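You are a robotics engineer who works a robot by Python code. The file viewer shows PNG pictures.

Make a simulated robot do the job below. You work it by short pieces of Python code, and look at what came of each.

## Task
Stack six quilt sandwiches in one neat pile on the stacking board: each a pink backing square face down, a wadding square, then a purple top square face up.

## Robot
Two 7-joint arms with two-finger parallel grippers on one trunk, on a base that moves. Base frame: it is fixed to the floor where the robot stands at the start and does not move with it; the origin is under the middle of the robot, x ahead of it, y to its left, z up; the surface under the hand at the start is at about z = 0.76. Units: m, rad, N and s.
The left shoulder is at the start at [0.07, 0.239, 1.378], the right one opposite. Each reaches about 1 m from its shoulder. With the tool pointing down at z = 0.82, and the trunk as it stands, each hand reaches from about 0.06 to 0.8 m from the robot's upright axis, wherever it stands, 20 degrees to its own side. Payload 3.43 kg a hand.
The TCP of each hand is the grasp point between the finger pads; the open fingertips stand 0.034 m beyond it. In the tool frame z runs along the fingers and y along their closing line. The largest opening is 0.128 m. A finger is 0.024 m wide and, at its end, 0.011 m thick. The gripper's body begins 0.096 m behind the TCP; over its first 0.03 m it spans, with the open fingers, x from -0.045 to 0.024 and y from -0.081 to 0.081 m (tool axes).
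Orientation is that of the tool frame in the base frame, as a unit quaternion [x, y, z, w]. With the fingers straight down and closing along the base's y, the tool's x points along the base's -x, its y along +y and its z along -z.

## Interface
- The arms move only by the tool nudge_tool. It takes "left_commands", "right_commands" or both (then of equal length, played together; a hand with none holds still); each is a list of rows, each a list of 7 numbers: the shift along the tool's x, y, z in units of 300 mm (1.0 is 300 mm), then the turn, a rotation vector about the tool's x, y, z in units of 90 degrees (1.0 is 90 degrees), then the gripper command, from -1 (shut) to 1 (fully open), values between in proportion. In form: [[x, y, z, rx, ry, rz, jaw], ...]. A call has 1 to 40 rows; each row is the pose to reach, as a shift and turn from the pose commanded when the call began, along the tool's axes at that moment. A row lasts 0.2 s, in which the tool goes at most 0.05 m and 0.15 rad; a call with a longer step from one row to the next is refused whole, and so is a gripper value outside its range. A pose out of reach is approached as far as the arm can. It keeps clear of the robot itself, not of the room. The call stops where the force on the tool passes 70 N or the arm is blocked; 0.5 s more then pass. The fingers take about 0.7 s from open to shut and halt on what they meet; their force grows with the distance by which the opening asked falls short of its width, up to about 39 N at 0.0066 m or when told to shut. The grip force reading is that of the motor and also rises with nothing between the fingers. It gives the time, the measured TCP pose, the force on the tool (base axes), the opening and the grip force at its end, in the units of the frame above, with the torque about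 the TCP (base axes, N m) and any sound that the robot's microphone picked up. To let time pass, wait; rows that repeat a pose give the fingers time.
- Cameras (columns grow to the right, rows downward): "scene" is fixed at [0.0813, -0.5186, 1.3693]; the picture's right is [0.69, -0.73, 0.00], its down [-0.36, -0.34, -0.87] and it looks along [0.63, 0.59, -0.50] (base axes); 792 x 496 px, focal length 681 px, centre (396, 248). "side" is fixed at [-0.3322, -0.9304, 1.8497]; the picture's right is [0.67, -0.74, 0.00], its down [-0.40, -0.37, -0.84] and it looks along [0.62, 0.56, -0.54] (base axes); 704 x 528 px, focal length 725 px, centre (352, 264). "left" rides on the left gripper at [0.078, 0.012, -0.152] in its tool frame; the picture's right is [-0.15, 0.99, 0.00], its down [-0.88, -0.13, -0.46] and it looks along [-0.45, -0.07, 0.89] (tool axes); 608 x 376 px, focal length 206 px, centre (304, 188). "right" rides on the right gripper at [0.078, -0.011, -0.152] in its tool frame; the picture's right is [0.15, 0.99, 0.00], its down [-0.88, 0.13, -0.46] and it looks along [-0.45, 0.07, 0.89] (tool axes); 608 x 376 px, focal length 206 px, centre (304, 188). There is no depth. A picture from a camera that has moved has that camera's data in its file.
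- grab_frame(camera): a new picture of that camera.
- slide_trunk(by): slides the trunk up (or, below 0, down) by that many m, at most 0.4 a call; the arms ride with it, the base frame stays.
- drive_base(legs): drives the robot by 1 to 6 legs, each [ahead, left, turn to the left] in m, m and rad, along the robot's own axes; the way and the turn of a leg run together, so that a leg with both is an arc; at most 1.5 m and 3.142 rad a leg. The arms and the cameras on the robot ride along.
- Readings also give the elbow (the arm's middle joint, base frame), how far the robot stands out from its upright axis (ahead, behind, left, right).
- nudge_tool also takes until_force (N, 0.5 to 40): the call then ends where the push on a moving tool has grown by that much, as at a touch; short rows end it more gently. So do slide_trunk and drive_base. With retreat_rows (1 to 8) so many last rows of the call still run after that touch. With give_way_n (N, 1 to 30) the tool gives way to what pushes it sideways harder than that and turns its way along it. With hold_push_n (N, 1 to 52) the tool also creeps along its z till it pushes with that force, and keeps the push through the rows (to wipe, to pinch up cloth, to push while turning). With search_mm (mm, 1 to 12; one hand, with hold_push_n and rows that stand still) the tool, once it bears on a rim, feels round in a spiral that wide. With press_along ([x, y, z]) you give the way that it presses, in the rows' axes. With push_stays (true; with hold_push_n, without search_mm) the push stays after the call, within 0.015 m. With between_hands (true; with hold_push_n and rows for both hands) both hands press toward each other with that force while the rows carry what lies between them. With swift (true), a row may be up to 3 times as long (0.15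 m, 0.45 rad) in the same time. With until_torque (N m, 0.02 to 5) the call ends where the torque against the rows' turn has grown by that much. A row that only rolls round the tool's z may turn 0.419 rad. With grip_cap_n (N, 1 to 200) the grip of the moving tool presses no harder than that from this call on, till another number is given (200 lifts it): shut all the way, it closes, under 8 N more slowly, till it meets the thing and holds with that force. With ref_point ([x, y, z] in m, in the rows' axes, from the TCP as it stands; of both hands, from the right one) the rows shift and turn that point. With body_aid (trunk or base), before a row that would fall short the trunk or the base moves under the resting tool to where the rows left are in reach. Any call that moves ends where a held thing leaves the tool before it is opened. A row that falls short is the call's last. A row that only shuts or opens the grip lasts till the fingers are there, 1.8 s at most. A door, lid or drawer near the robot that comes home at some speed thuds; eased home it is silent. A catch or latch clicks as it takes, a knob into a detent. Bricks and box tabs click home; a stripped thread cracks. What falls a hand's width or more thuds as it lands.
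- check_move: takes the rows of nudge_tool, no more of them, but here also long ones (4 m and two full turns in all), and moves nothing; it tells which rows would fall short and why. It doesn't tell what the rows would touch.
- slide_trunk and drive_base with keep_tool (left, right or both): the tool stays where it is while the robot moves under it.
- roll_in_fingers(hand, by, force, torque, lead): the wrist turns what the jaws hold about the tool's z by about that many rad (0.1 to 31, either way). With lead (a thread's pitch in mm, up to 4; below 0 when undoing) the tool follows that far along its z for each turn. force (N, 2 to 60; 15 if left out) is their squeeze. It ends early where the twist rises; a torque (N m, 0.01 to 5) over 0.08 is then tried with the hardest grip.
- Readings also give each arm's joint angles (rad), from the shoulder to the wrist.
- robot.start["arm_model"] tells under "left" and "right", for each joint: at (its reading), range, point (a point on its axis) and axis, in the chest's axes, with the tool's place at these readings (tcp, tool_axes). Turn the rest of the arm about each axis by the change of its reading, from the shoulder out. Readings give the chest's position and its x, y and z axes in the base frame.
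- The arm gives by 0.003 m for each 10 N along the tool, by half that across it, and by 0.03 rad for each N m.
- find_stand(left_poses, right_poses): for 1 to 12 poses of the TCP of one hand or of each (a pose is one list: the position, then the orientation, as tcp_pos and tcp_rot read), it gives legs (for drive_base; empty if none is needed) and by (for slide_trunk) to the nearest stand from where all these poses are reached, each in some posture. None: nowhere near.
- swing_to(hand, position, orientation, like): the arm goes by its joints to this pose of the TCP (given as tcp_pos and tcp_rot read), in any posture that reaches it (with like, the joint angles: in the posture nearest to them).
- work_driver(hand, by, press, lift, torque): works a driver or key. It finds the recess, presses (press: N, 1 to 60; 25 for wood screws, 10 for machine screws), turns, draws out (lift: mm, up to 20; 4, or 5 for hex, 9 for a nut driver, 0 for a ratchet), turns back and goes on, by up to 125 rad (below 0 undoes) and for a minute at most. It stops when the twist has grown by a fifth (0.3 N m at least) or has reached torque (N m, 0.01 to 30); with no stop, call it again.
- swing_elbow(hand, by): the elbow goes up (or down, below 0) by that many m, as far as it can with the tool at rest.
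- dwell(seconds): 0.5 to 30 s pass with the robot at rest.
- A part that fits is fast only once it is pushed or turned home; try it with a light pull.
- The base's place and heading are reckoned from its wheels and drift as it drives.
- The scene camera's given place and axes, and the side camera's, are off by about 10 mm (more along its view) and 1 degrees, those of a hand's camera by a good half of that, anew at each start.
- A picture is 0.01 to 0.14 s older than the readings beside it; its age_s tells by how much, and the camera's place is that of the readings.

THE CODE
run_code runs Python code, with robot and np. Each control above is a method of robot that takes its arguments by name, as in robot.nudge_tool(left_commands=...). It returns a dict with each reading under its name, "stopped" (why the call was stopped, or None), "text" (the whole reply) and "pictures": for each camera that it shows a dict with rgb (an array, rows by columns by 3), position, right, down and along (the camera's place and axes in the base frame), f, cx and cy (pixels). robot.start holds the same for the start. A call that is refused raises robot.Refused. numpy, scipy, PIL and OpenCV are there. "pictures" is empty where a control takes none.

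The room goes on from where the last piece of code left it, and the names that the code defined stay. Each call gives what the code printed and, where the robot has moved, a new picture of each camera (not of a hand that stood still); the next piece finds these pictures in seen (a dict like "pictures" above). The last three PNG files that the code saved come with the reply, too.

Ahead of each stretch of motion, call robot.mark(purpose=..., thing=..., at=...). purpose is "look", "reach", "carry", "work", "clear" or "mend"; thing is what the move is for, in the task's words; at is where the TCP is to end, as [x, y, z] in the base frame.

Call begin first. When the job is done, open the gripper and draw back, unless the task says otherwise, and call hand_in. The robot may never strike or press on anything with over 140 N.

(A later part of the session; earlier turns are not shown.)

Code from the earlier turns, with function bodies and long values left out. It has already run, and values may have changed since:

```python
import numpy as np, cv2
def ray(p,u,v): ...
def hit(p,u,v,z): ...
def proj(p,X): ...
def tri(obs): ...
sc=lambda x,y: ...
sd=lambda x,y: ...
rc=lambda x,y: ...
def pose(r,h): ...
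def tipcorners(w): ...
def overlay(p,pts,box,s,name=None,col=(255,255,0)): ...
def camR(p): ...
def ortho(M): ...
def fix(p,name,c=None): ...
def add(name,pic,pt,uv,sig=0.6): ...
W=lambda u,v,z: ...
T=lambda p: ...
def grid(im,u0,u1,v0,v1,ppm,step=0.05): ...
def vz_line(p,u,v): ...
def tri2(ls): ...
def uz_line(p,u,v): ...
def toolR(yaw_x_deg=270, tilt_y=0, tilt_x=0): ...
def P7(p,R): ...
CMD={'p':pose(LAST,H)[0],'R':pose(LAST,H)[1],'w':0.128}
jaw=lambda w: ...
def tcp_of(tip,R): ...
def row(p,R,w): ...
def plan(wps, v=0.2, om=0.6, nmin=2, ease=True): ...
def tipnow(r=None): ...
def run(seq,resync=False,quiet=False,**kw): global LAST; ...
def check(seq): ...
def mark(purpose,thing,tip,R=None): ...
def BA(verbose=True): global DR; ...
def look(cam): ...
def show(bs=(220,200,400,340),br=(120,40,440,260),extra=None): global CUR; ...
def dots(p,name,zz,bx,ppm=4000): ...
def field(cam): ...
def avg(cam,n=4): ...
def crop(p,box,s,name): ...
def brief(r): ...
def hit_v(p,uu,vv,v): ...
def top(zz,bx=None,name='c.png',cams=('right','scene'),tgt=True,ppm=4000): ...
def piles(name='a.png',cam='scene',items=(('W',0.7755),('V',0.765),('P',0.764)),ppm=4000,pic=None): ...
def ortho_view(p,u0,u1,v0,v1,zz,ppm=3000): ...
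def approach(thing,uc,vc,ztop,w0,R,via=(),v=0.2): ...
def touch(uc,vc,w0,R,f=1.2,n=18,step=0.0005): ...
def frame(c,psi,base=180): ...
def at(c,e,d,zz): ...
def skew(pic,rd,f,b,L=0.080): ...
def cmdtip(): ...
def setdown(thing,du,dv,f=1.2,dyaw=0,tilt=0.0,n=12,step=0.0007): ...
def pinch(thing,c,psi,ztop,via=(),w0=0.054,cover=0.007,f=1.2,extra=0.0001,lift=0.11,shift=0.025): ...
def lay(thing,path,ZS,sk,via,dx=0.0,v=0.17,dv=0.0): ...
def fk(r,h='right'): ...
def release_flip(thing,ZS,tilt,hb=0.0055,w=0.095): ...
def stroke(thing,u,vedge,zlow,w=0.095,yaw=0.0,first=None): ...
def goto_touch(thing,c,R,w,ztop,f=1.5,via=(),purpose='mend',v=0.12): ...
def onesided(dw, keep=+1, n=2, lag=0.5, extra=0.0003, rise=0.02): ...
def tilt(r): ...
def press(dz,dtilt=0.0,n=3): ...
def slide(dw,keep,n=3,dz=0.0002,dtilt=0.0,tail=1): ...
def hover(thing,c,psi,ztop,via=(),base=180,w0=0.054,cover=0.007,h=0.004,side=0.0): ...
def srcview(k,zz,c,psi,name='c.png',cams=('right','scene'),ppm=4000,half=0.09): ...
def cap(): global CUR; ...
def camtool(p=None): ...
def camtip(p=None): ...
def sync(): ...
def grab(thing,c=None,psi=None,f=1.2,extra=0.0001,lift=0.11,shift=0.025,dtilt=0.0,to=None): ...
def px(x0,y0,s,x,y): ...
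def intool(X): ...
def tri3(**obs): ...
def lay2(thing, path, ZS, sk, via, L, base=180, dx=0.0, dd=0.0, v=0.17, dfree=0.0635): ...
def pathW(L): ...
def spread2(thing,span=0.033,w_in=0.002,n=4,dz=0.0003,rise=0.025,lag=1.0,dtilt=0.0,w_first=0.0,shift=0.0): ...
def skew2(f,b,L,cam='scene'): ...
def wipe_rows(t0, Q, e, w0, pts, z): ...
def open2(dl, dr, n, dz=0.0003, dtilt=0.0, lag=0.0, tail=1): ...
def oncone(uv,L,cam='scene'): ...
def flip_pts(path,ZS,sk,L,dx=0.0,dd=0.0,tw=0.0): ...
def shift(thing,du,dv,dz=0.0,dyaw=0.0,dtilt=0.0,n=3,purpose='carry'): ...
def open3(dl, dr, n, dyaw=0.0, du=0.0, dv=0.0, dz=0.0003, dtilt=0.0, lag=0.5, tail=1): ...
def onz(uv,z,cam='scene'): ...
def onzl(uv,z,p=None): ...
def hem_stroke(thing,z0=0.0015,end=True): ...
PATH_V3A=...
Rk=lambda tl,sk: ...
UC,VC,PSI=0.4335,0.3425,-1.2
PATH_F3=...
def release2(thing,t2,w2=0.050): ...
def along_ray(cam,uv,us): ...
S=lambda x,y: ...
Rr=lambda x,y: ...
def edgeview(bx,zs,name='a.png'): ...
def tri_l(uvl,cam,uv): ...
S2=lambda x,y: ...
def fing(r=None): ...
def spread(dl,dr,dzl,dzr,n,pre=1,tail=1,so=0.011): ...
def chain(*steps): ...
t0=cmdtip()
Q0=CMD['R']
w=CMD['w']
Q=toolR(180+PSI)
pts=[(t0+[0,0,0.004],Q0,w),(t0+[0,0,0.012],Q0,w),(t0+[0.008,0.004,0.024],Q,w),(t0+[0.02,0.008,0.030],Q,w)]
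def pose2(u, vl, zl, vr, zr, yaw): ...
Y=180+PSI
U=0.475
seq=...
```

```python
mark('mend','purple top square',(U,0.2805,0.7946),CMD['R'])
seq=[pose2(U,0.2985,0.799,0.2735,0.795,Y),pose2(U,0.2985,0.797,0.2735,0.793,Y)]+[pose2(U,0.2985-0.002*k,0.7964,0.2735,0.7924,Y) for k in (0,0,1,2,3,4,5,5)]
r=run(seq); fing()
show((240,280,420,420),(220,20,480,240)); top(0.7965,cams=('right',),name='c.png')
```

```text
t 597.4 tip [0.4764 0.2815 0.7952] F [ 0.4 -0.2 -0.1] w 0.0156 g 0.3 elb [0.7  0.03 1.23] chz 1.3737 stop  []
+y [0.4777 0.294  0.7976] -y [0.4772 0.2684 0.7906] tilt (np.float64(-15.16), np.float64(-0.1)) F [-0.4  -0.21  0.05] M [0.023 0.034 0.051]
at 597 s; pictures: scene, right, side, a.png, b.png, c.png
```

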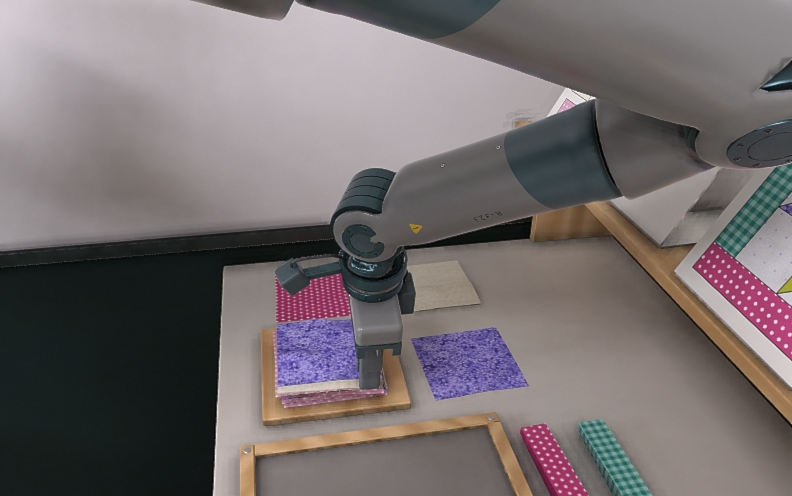

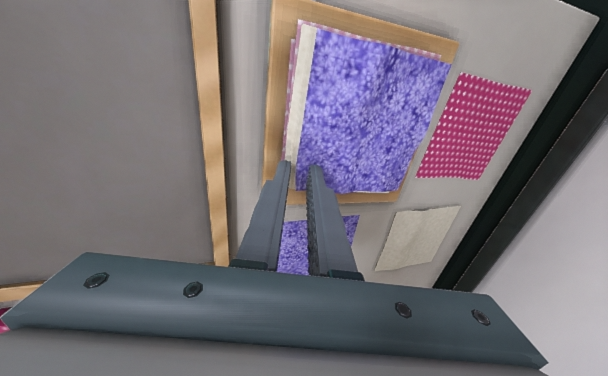

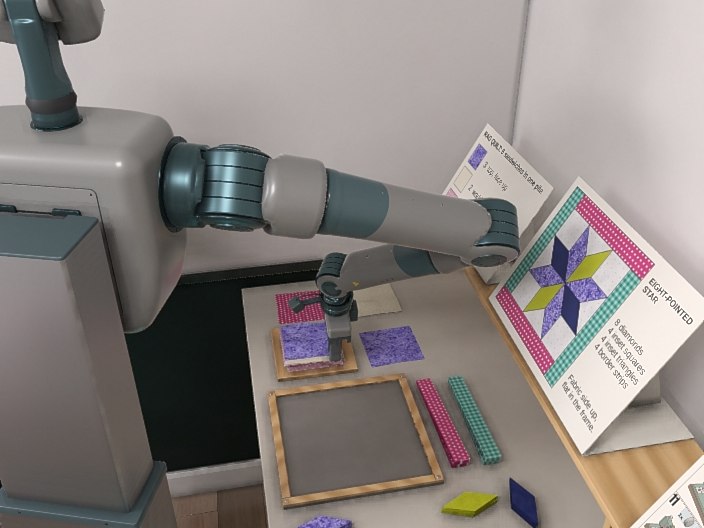

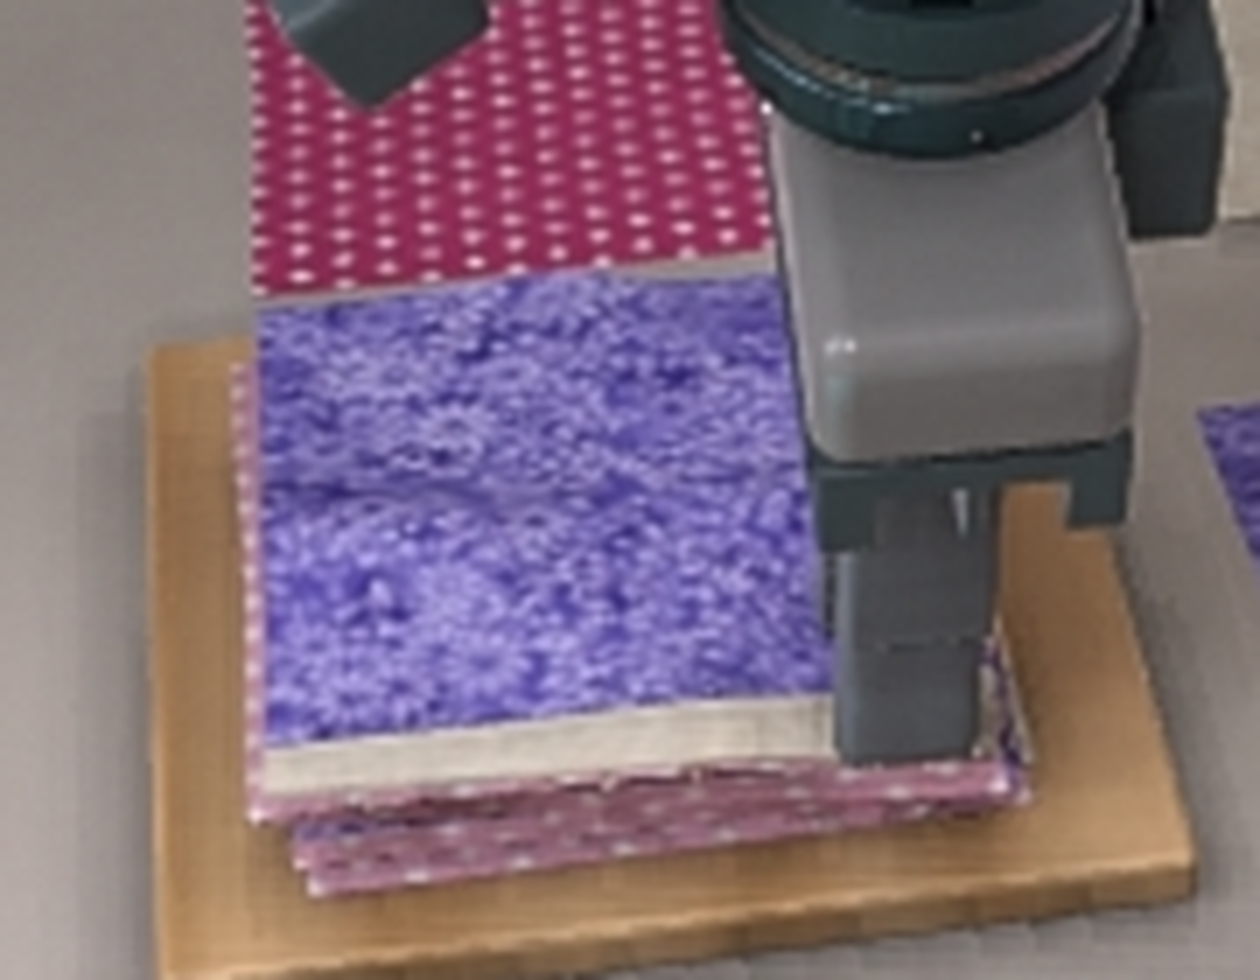

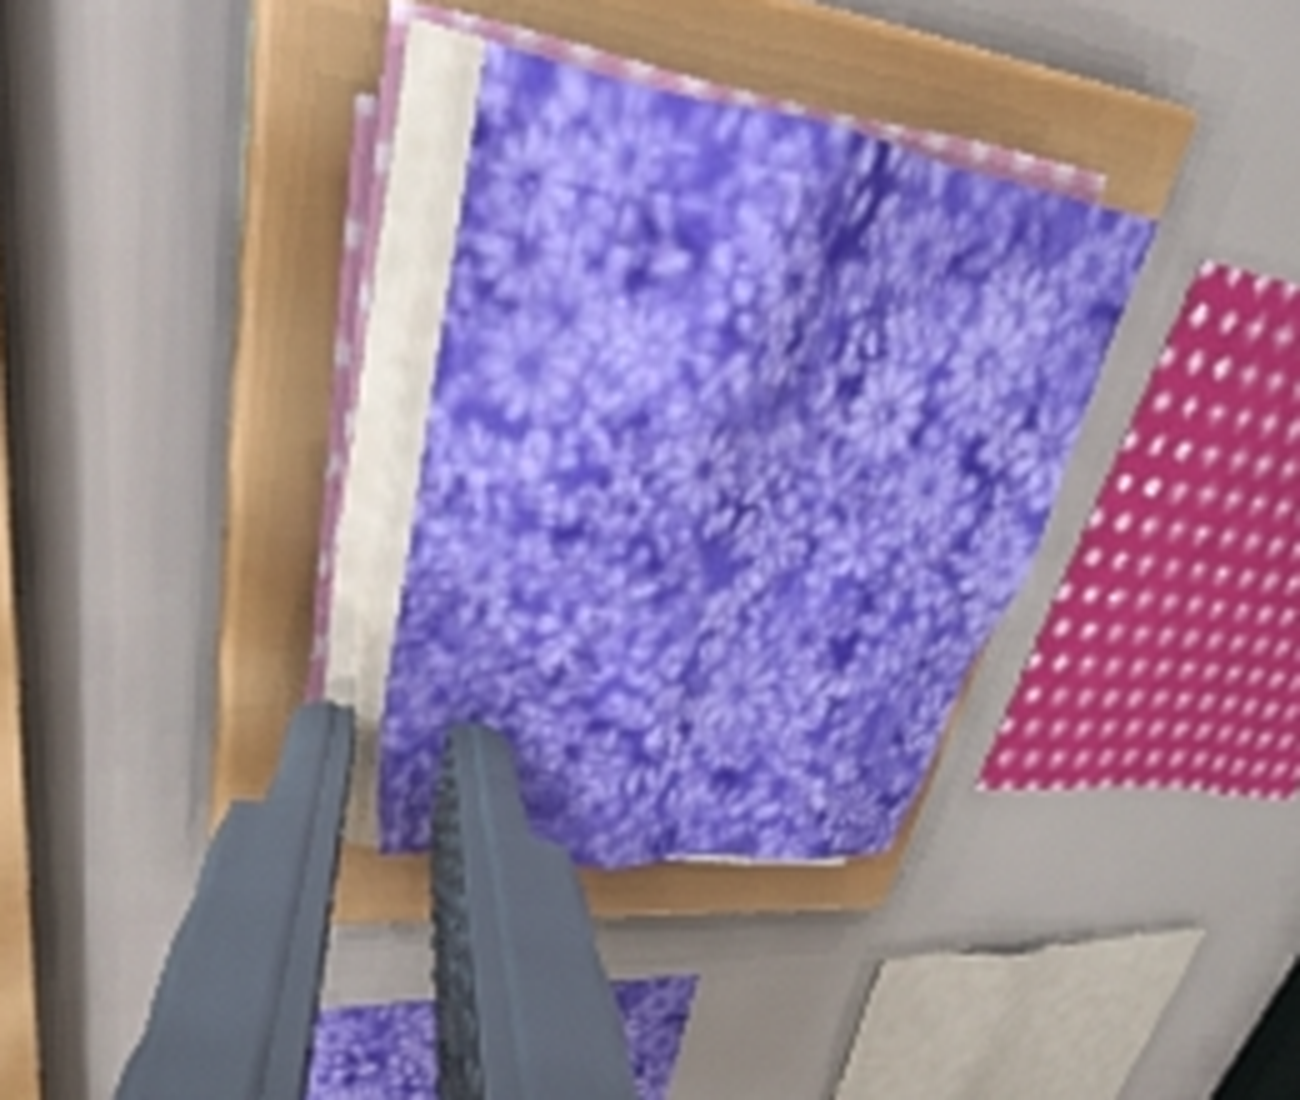

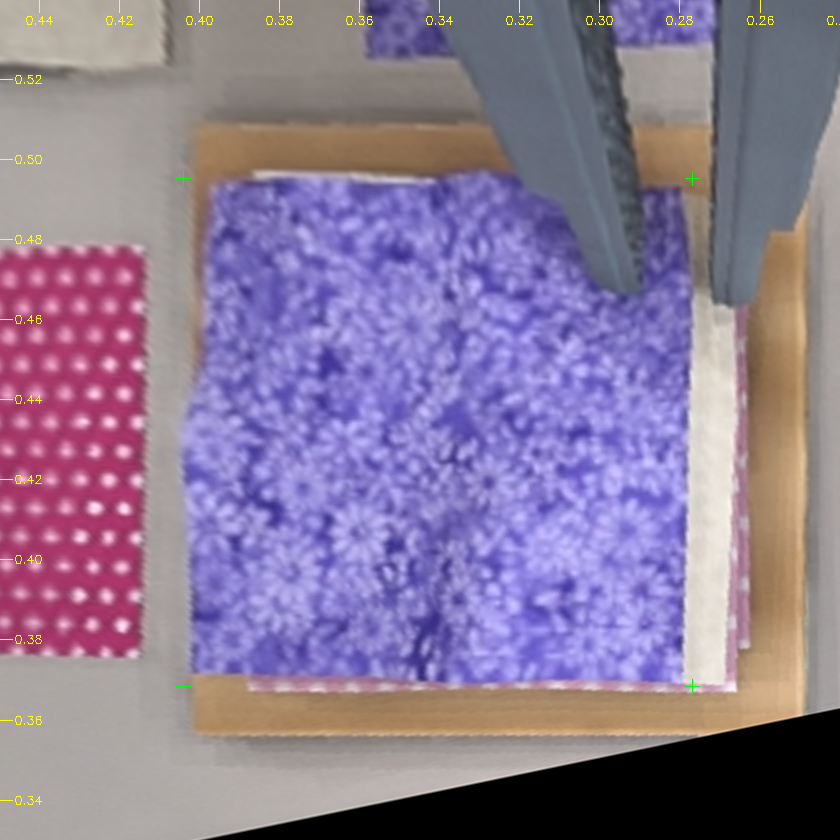

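```python
mark('mend','purple top square',(U,0.2785,0.7946),CMD['R'])
seq=[pose2(U,0.2885-0.0015*k,0.7962,0.2735,0.7926,Y) for k in (1,2,3,3)]
run(seq); cap(); top(0.7965,cams=('right',),name='a.png')
U2=0.392
mark('mend','purple top square',(U2,0.286,0.795),CMD['R'])
seq=[pose2(U,0.2845,0.801,0.2725,0.7975,Y),pose2(U-0.002,0.287,0.811,0.2725,0.8075,Y),pose2(U-0.02,0.292,0.820,0.2735,0.816,Y),pose2(0.420,0.297,0.821,0.2745,0.817,Y),pose2(U2+0.004,0.299,0.816,0.2750,0.812,Y),pose2(U2,0.299,0.808,0.2750,0.804,Y),pose2(U2,0.299,0.8025,0.2750,0.7985,Y),pose2(U2,0.299,0.802,0.2750,0.798,Y)]
print(check(seq)[:100]); r=run(seq); fing()
cap(); crop(CUR['scene'],(240,280,420,420),7,'b.png'); top(0.7965,cams=('right',),name='c.png')
```

```text
t 599.0 tip [0.4774 0.2797 0.7958] F [-0.92  0.06 -0.7 ] w 0.0108 g 0.1 elb [0.7  0.01 1.23] chz 1.3737 stop  []
every row is in reach
t 601.2 tip [0.3947 0.2871 0.7988] F [-0.44  0.42 -0.3 ] w 0.0248 g 0.1 elb [0.67 0.1  1.19] chz 1.3754 stop  []
+y [0.3951 0.3051 0.803 ] -y [0.3945 0.2699 0.797 ] tilt (np.float64(-9.73), np.float64(0.06)) F [0.45 0.36 0.36] M [0.039 0.026 0.045]
at 601 s; pictures: scene, right, side, a.png, b.png, c.png
```

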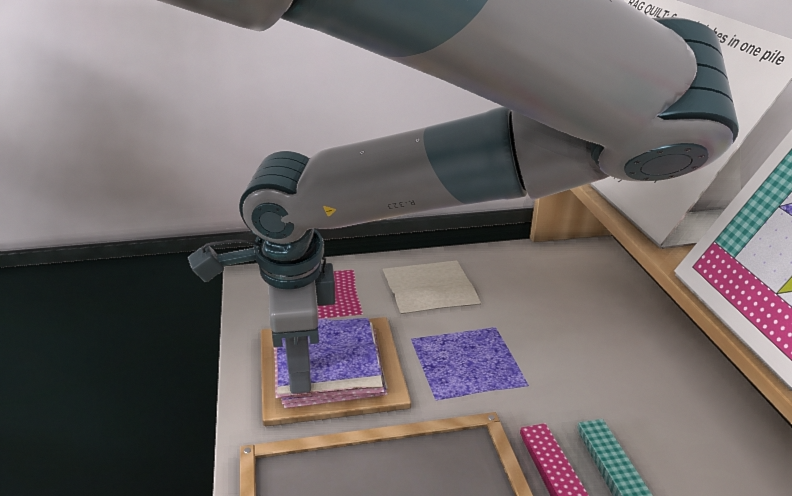

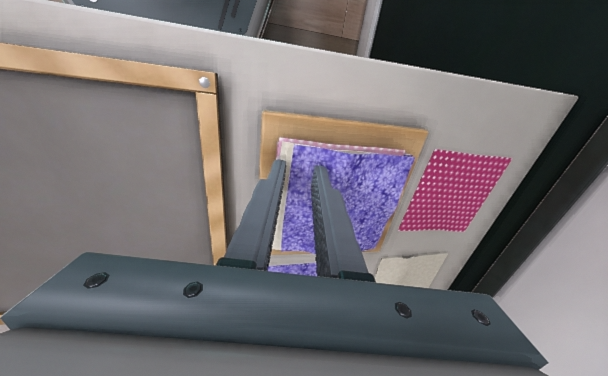

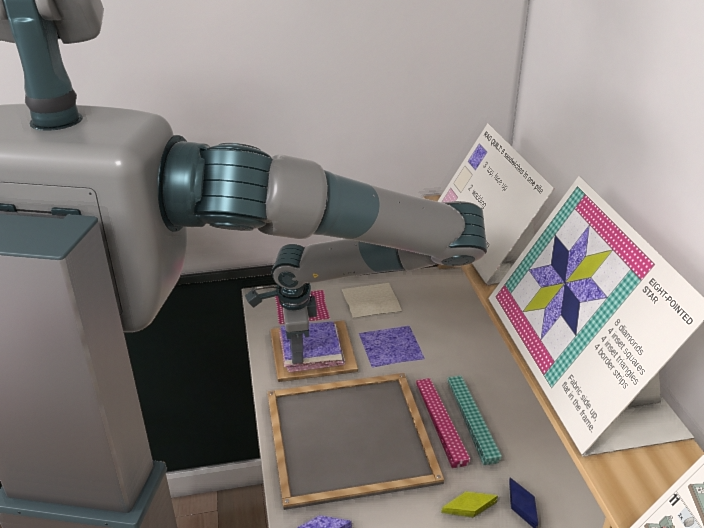

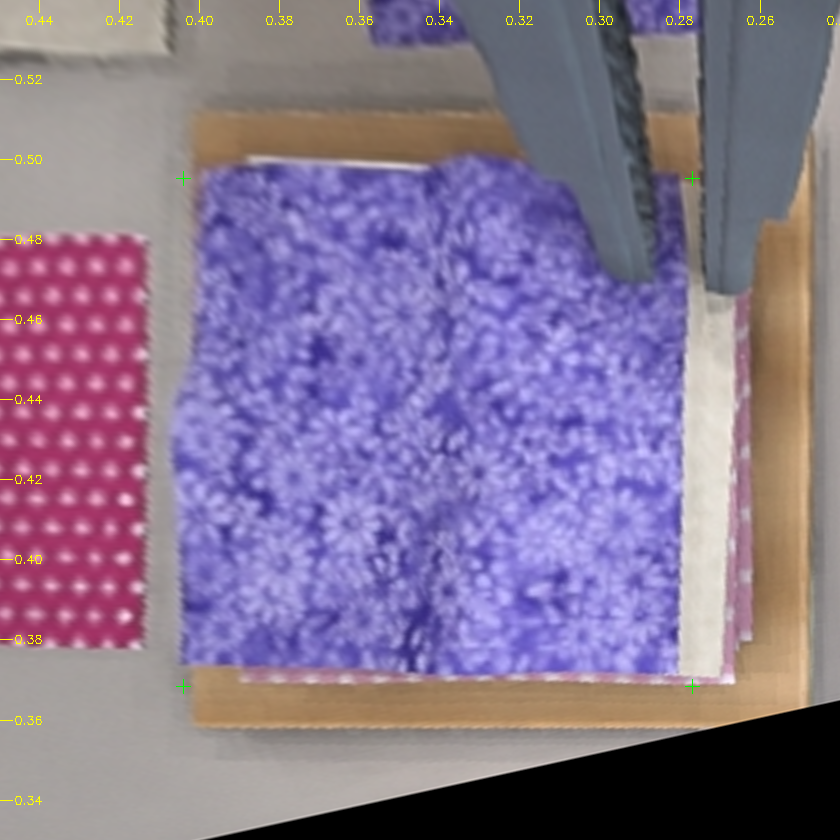

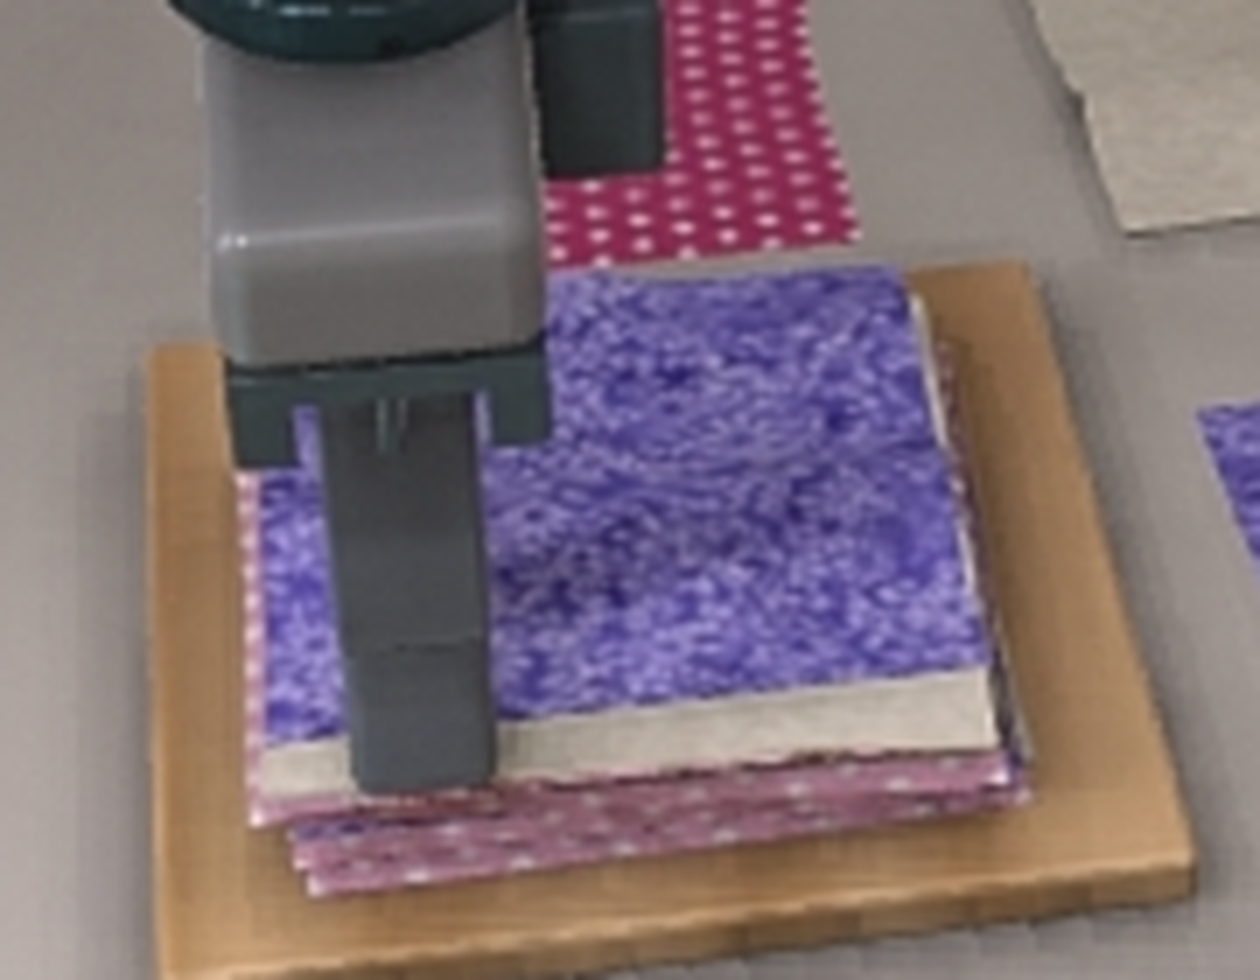

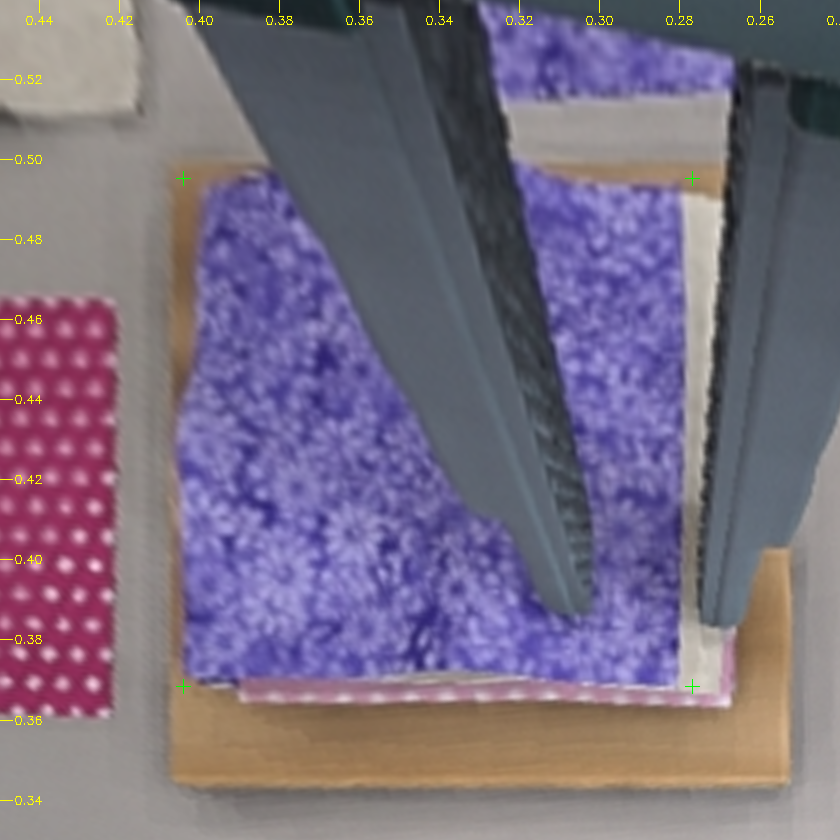

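```python
mark('mend','purple top square',(U2,0.281,0.7942),CMD['R'])
seq=[pose2(U2-0.002,0.2975,0.799,0.2730,0.795,Y),pose2(U2-0.002,0.2975,0.797,0.2730,0.793,Y)]+[pose2(U2-0.002,0.2975-0.002*k,0.7958,0.2730,0.7922,Y) for k in (0,0,1,2,3,4,4.5,4.5)]
r=run(seq); fing()
cap(); crop(CUR['scene'],(240,280,420,420),7,'b.png'); top(0.7965,cams=('right',),name='a.png'); CUR['left']=avg('left'); crop(CUR['left'],(0,120,90,240),9,'c.png')
```

```text
t 604.0 tip [0.3914 0.2816 0.795 ] F [ 0.38 -0.84  0.1 ] w 0.016 g 0.1 elb [0.67 0.08 1.19] chz 1.3754 stop  []
+y [0.3935 0.2958 0.7986] -y [0.393  0.2695 0.7924] tilt (np.float64(-13.3), np.float64(0.16)) F [-0.4  -0.79 -0.29] M [-0.015 -0.05  -0.012]
at 604 s; pictures: scene, right, side, b.png, a.png, c.png
```

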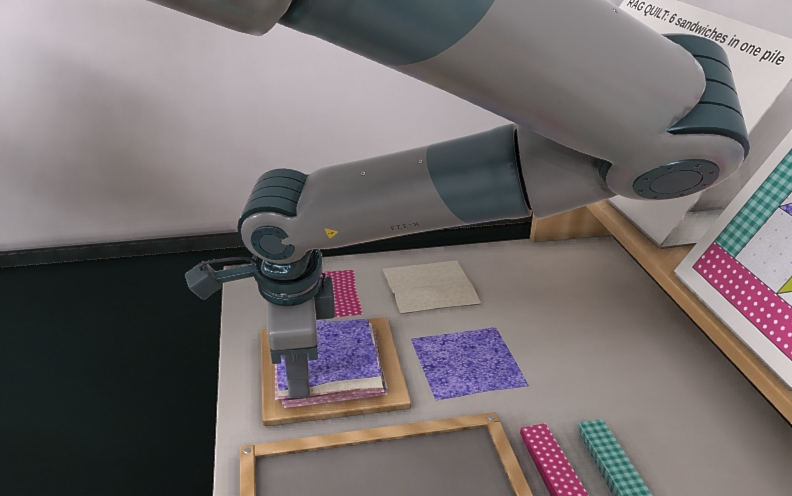

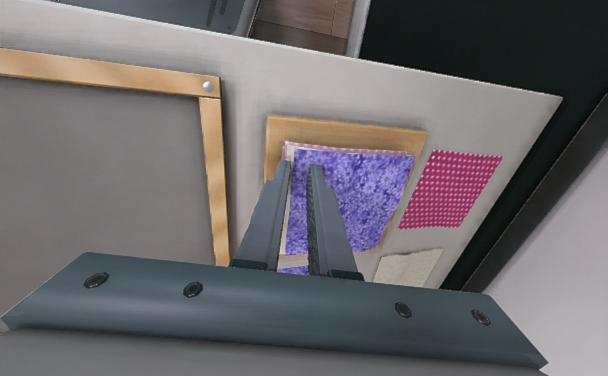

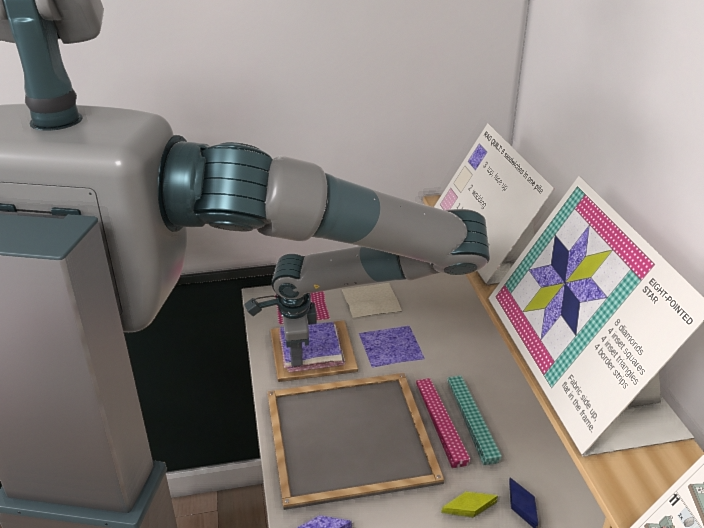

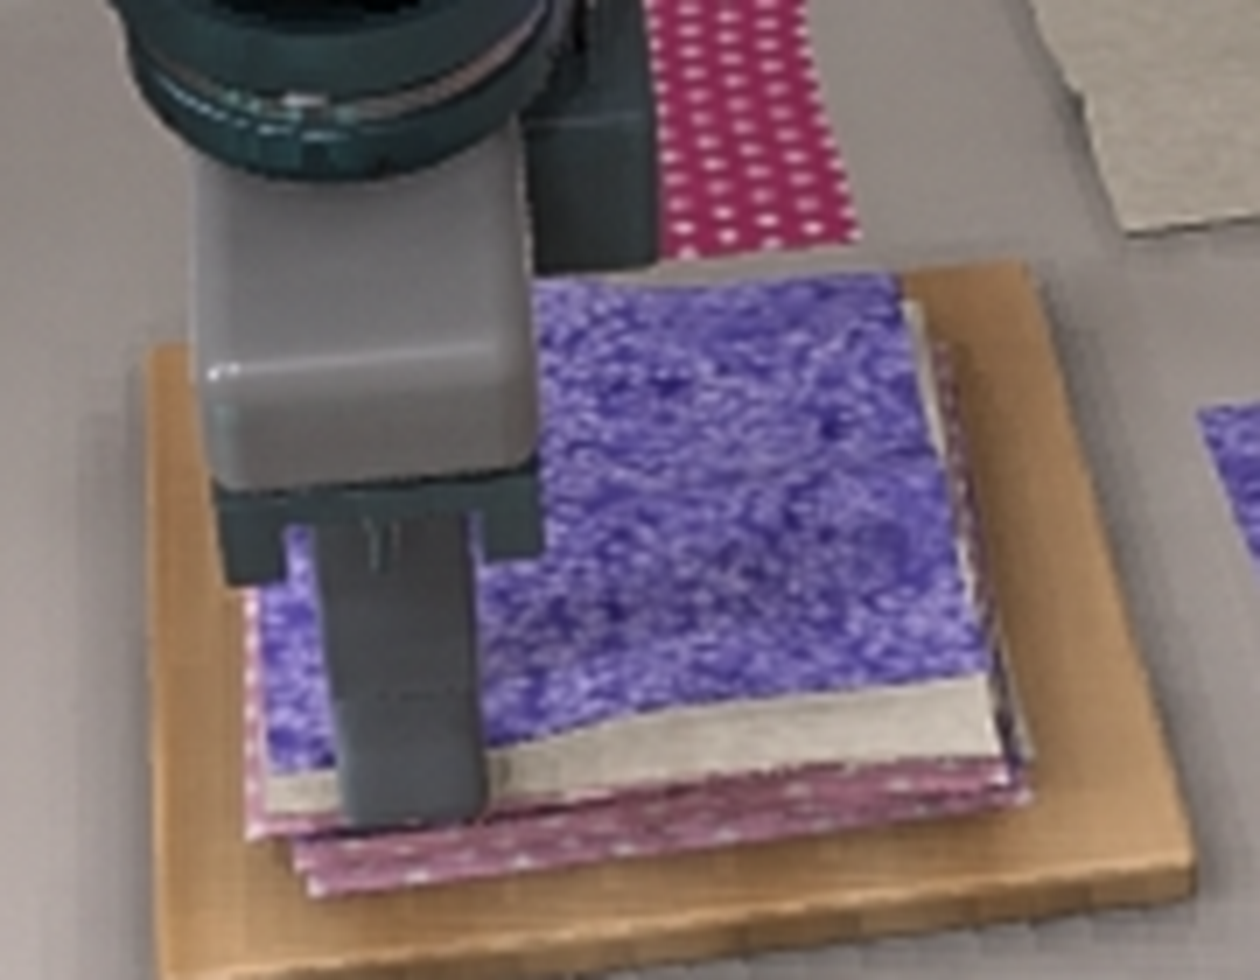

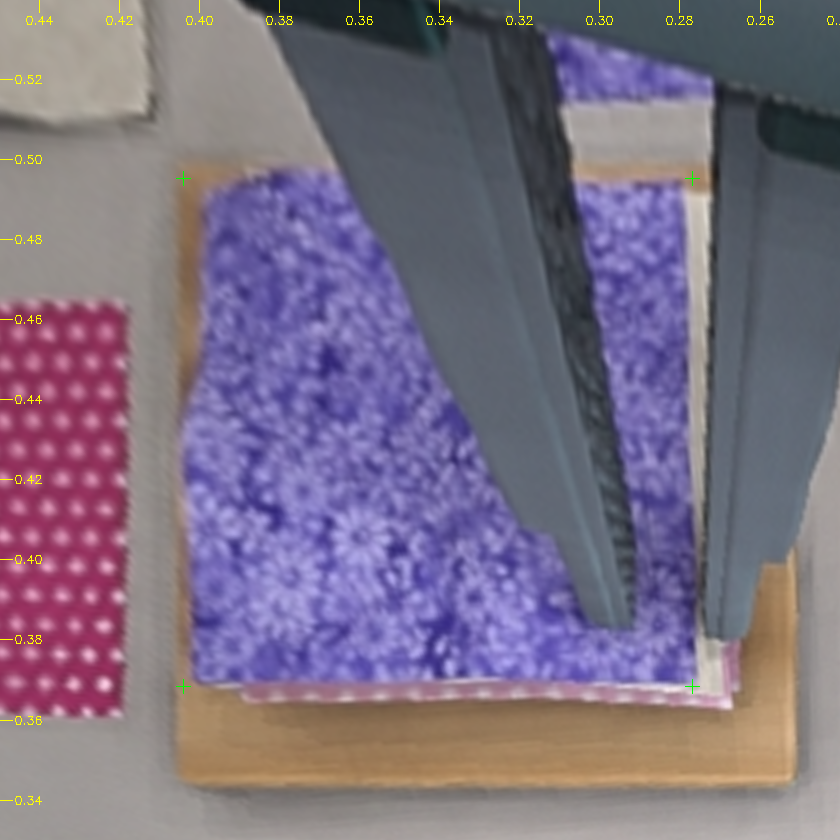

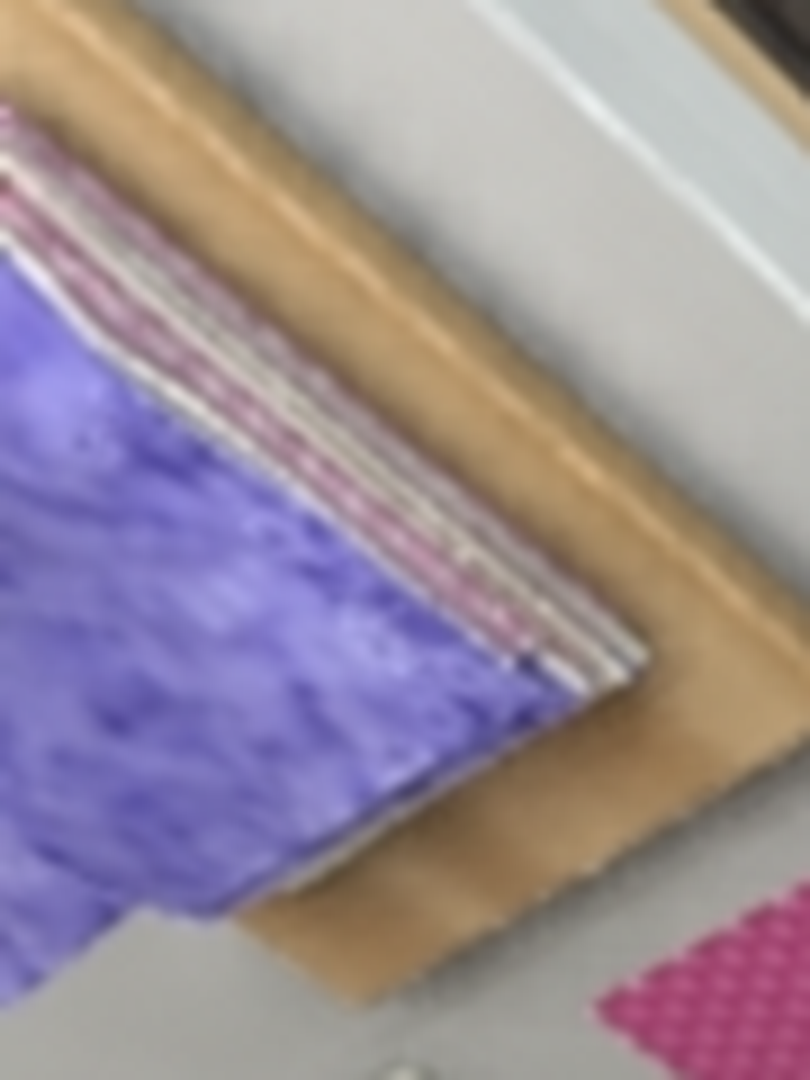

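```python
t0=cmdtip(); Q0=CMD['R']; w=CMD['w']
mark('clear','purple top square',(0.43,0.345,0.86),toolR(195))
pts=[(t0+[0,0,0.005],Q0,w),(t0+[0,0,0.016],Q0,w+0.004),(t0+[0.008,0.010,0.036],toolR(Y+4,tilt_x=-8),0.03),((0.42,0.32,0.850),toolR(Y+10,tilt_x=-3),0.045),((0.43,0.345,0.860),toolR(195),0.054)]
r=run([(tcp_of(np.array(t),R),R,ww) for t,R,ww in pts])
CUR['right']=avg('right'); CUR['scene']=avg('scene'); top(0.7965,bx=(0.34,0.52,0.25,0.43),cams=('right','scene'),name='a.png',ppm=5000,tgt=False)
crop(CUR['scene'],(265,310,400,415),10,'b.png'); CUR['left']=avg('left'); crop(CUR['left'],(0,120,90,240),9,'c.png')
print(PATH_F3); print(PATH_V3A)
```

```text
t 605.7 tip [0.4329 0.3465 0.8588] F [-0.76  0.68  0.4 ] w 0.0542 g 0.0 elb [0.68 0.15 1.26] chz 1.3759 stop  []
[(-0.071, 0.088, 0, 0.75), (-0.069, 0.081, 0, 1), (-0.058, 0.074, 0, 0.9), (-0.045, 0.059, 3, 0.7), (-0.027, 0.042, 8, 0.45), (-0.009, 0.028, 13, 0.22), (0.004, 0.018, 18, 0.05), (0.0105, 0.0135, 20, 0), (0.0125, 0.012, 20, 0)]
[(0.068, 0.1, 0), (0.062, 0.078, 0), (0.048, 0.062, 3), (0.028, 0.047, 9), (0.009, 0.034, 16), (-0.005, 0.025, 22), (-0.011, 0.021, 25)]
at 606 s; pictures: scene, right, side, a.png, b.png, c.png
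```

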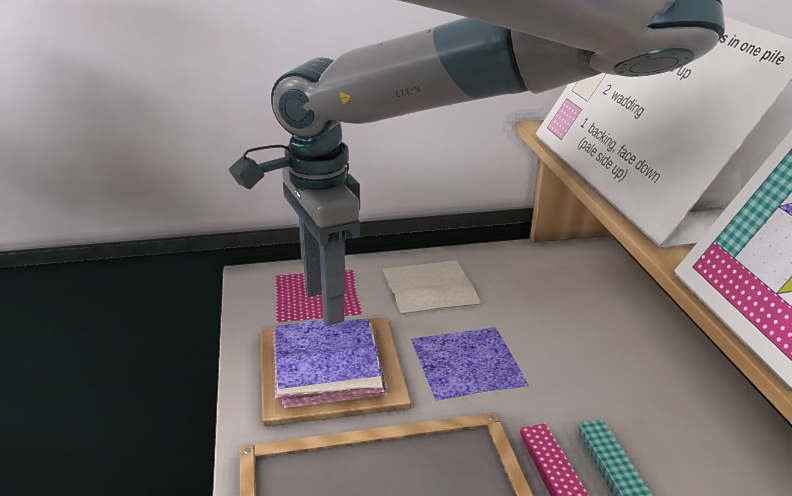

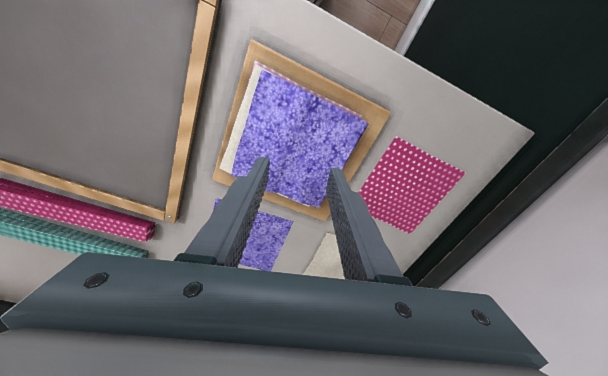

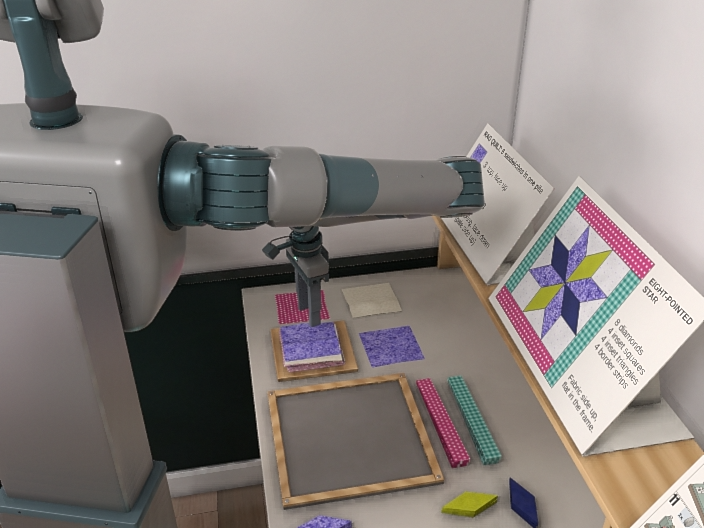

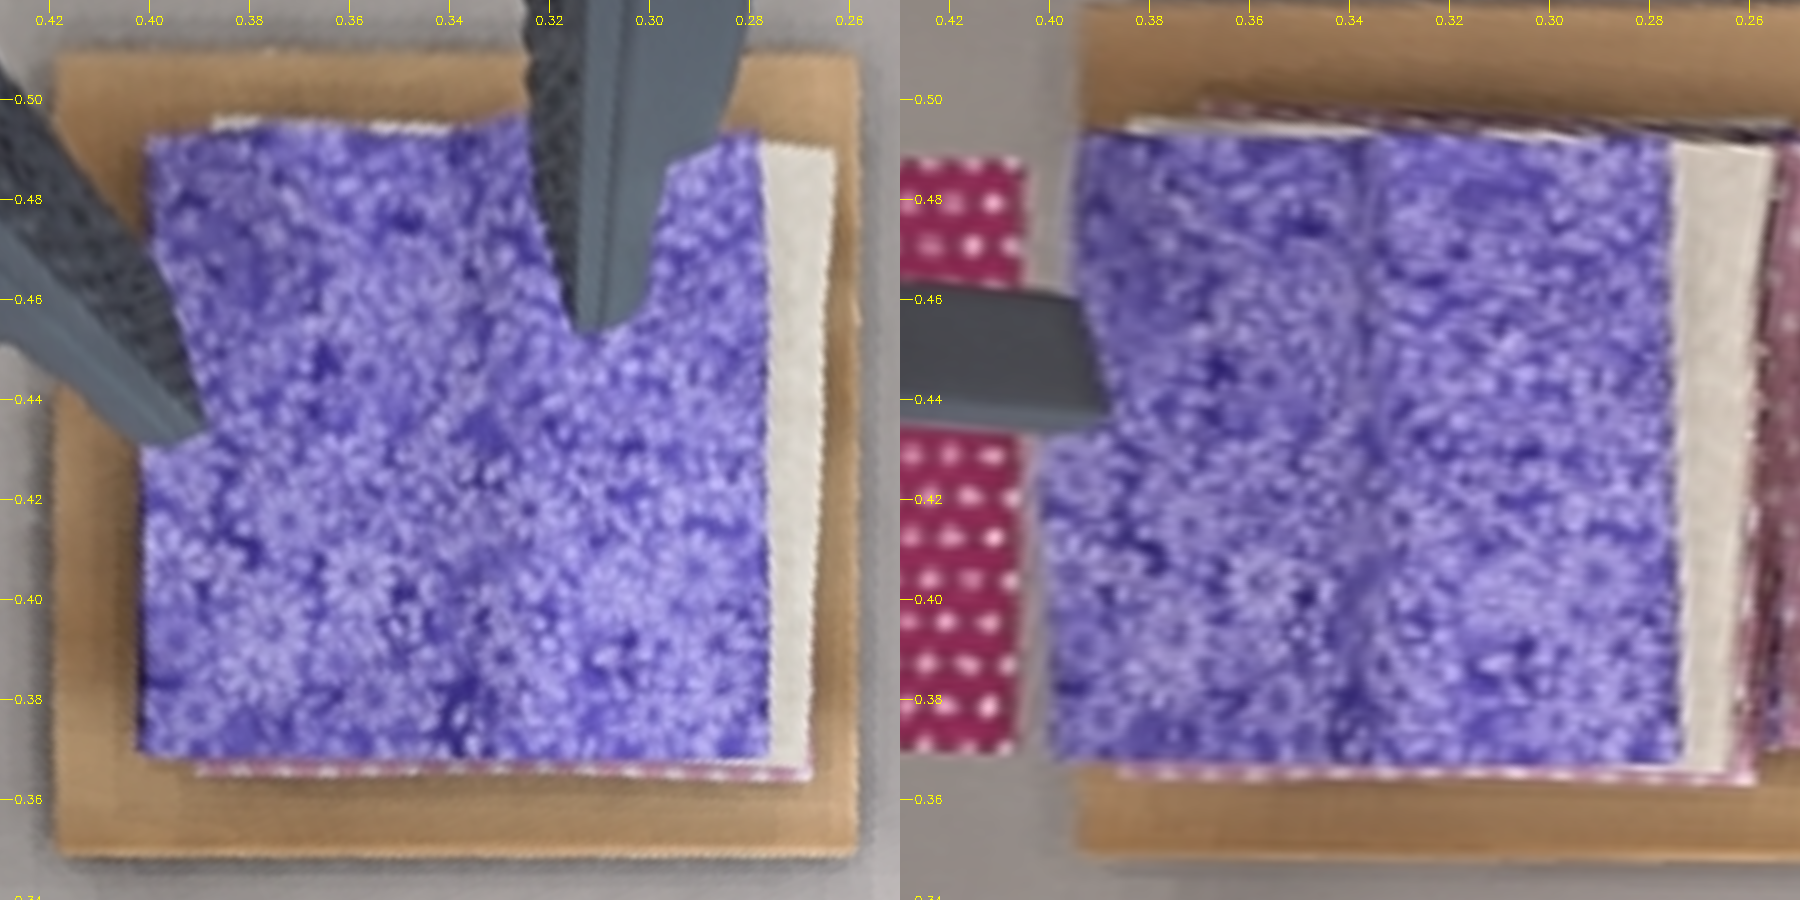

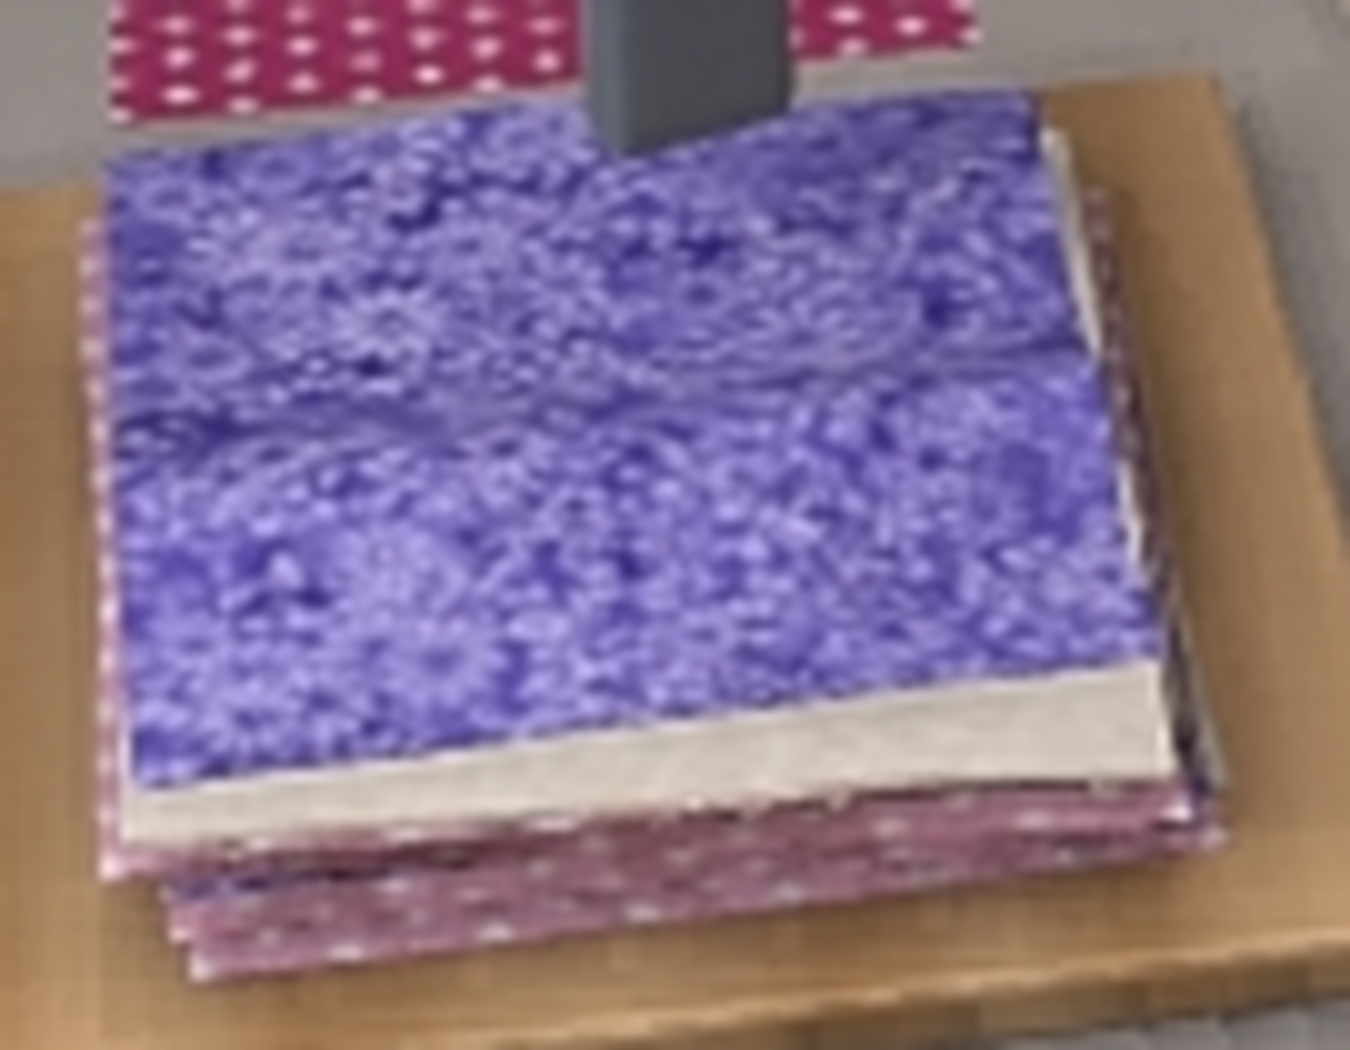

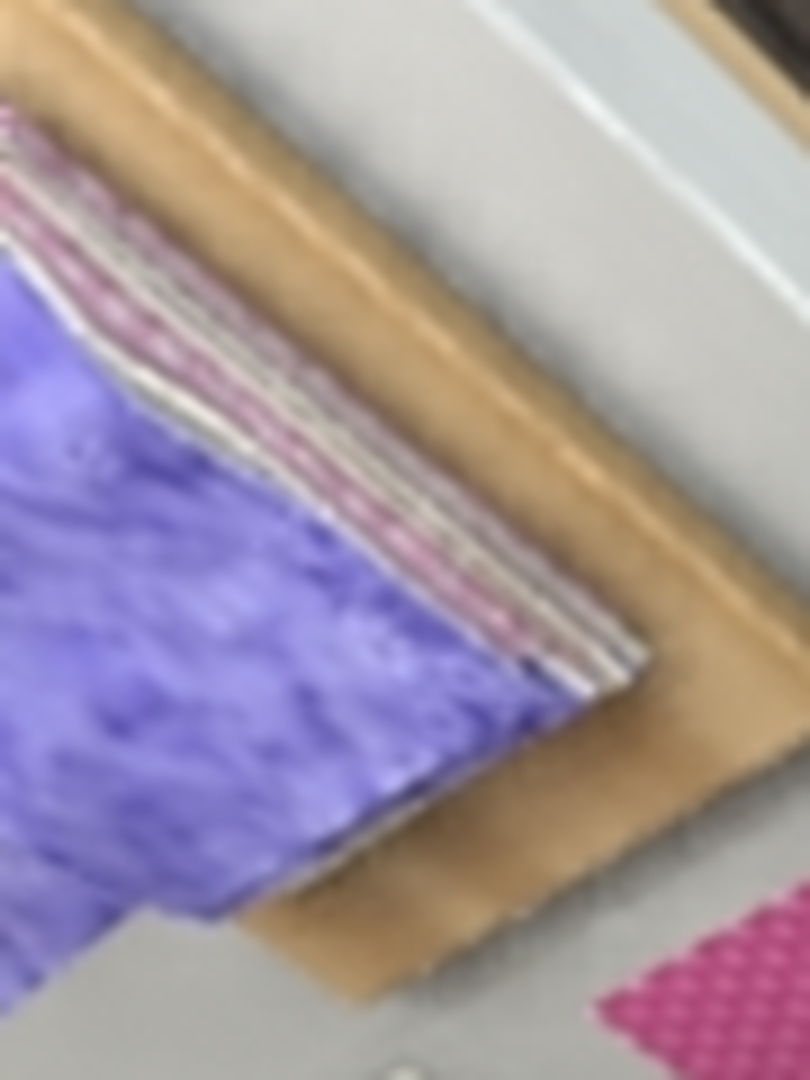

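```python
UC,VC,PSI=0.4315,0.3350,-1.0; ZS=0.7968
piles('a.png',pic=avg('scene'),items=(('W',0.7625),('V',0.7605),('P',0.7605)))
srcview('P',0.7605,(0.434,0.521),0.0,name='b.png')
```

```text
at 606 s; pictures: a.png, b.png
```

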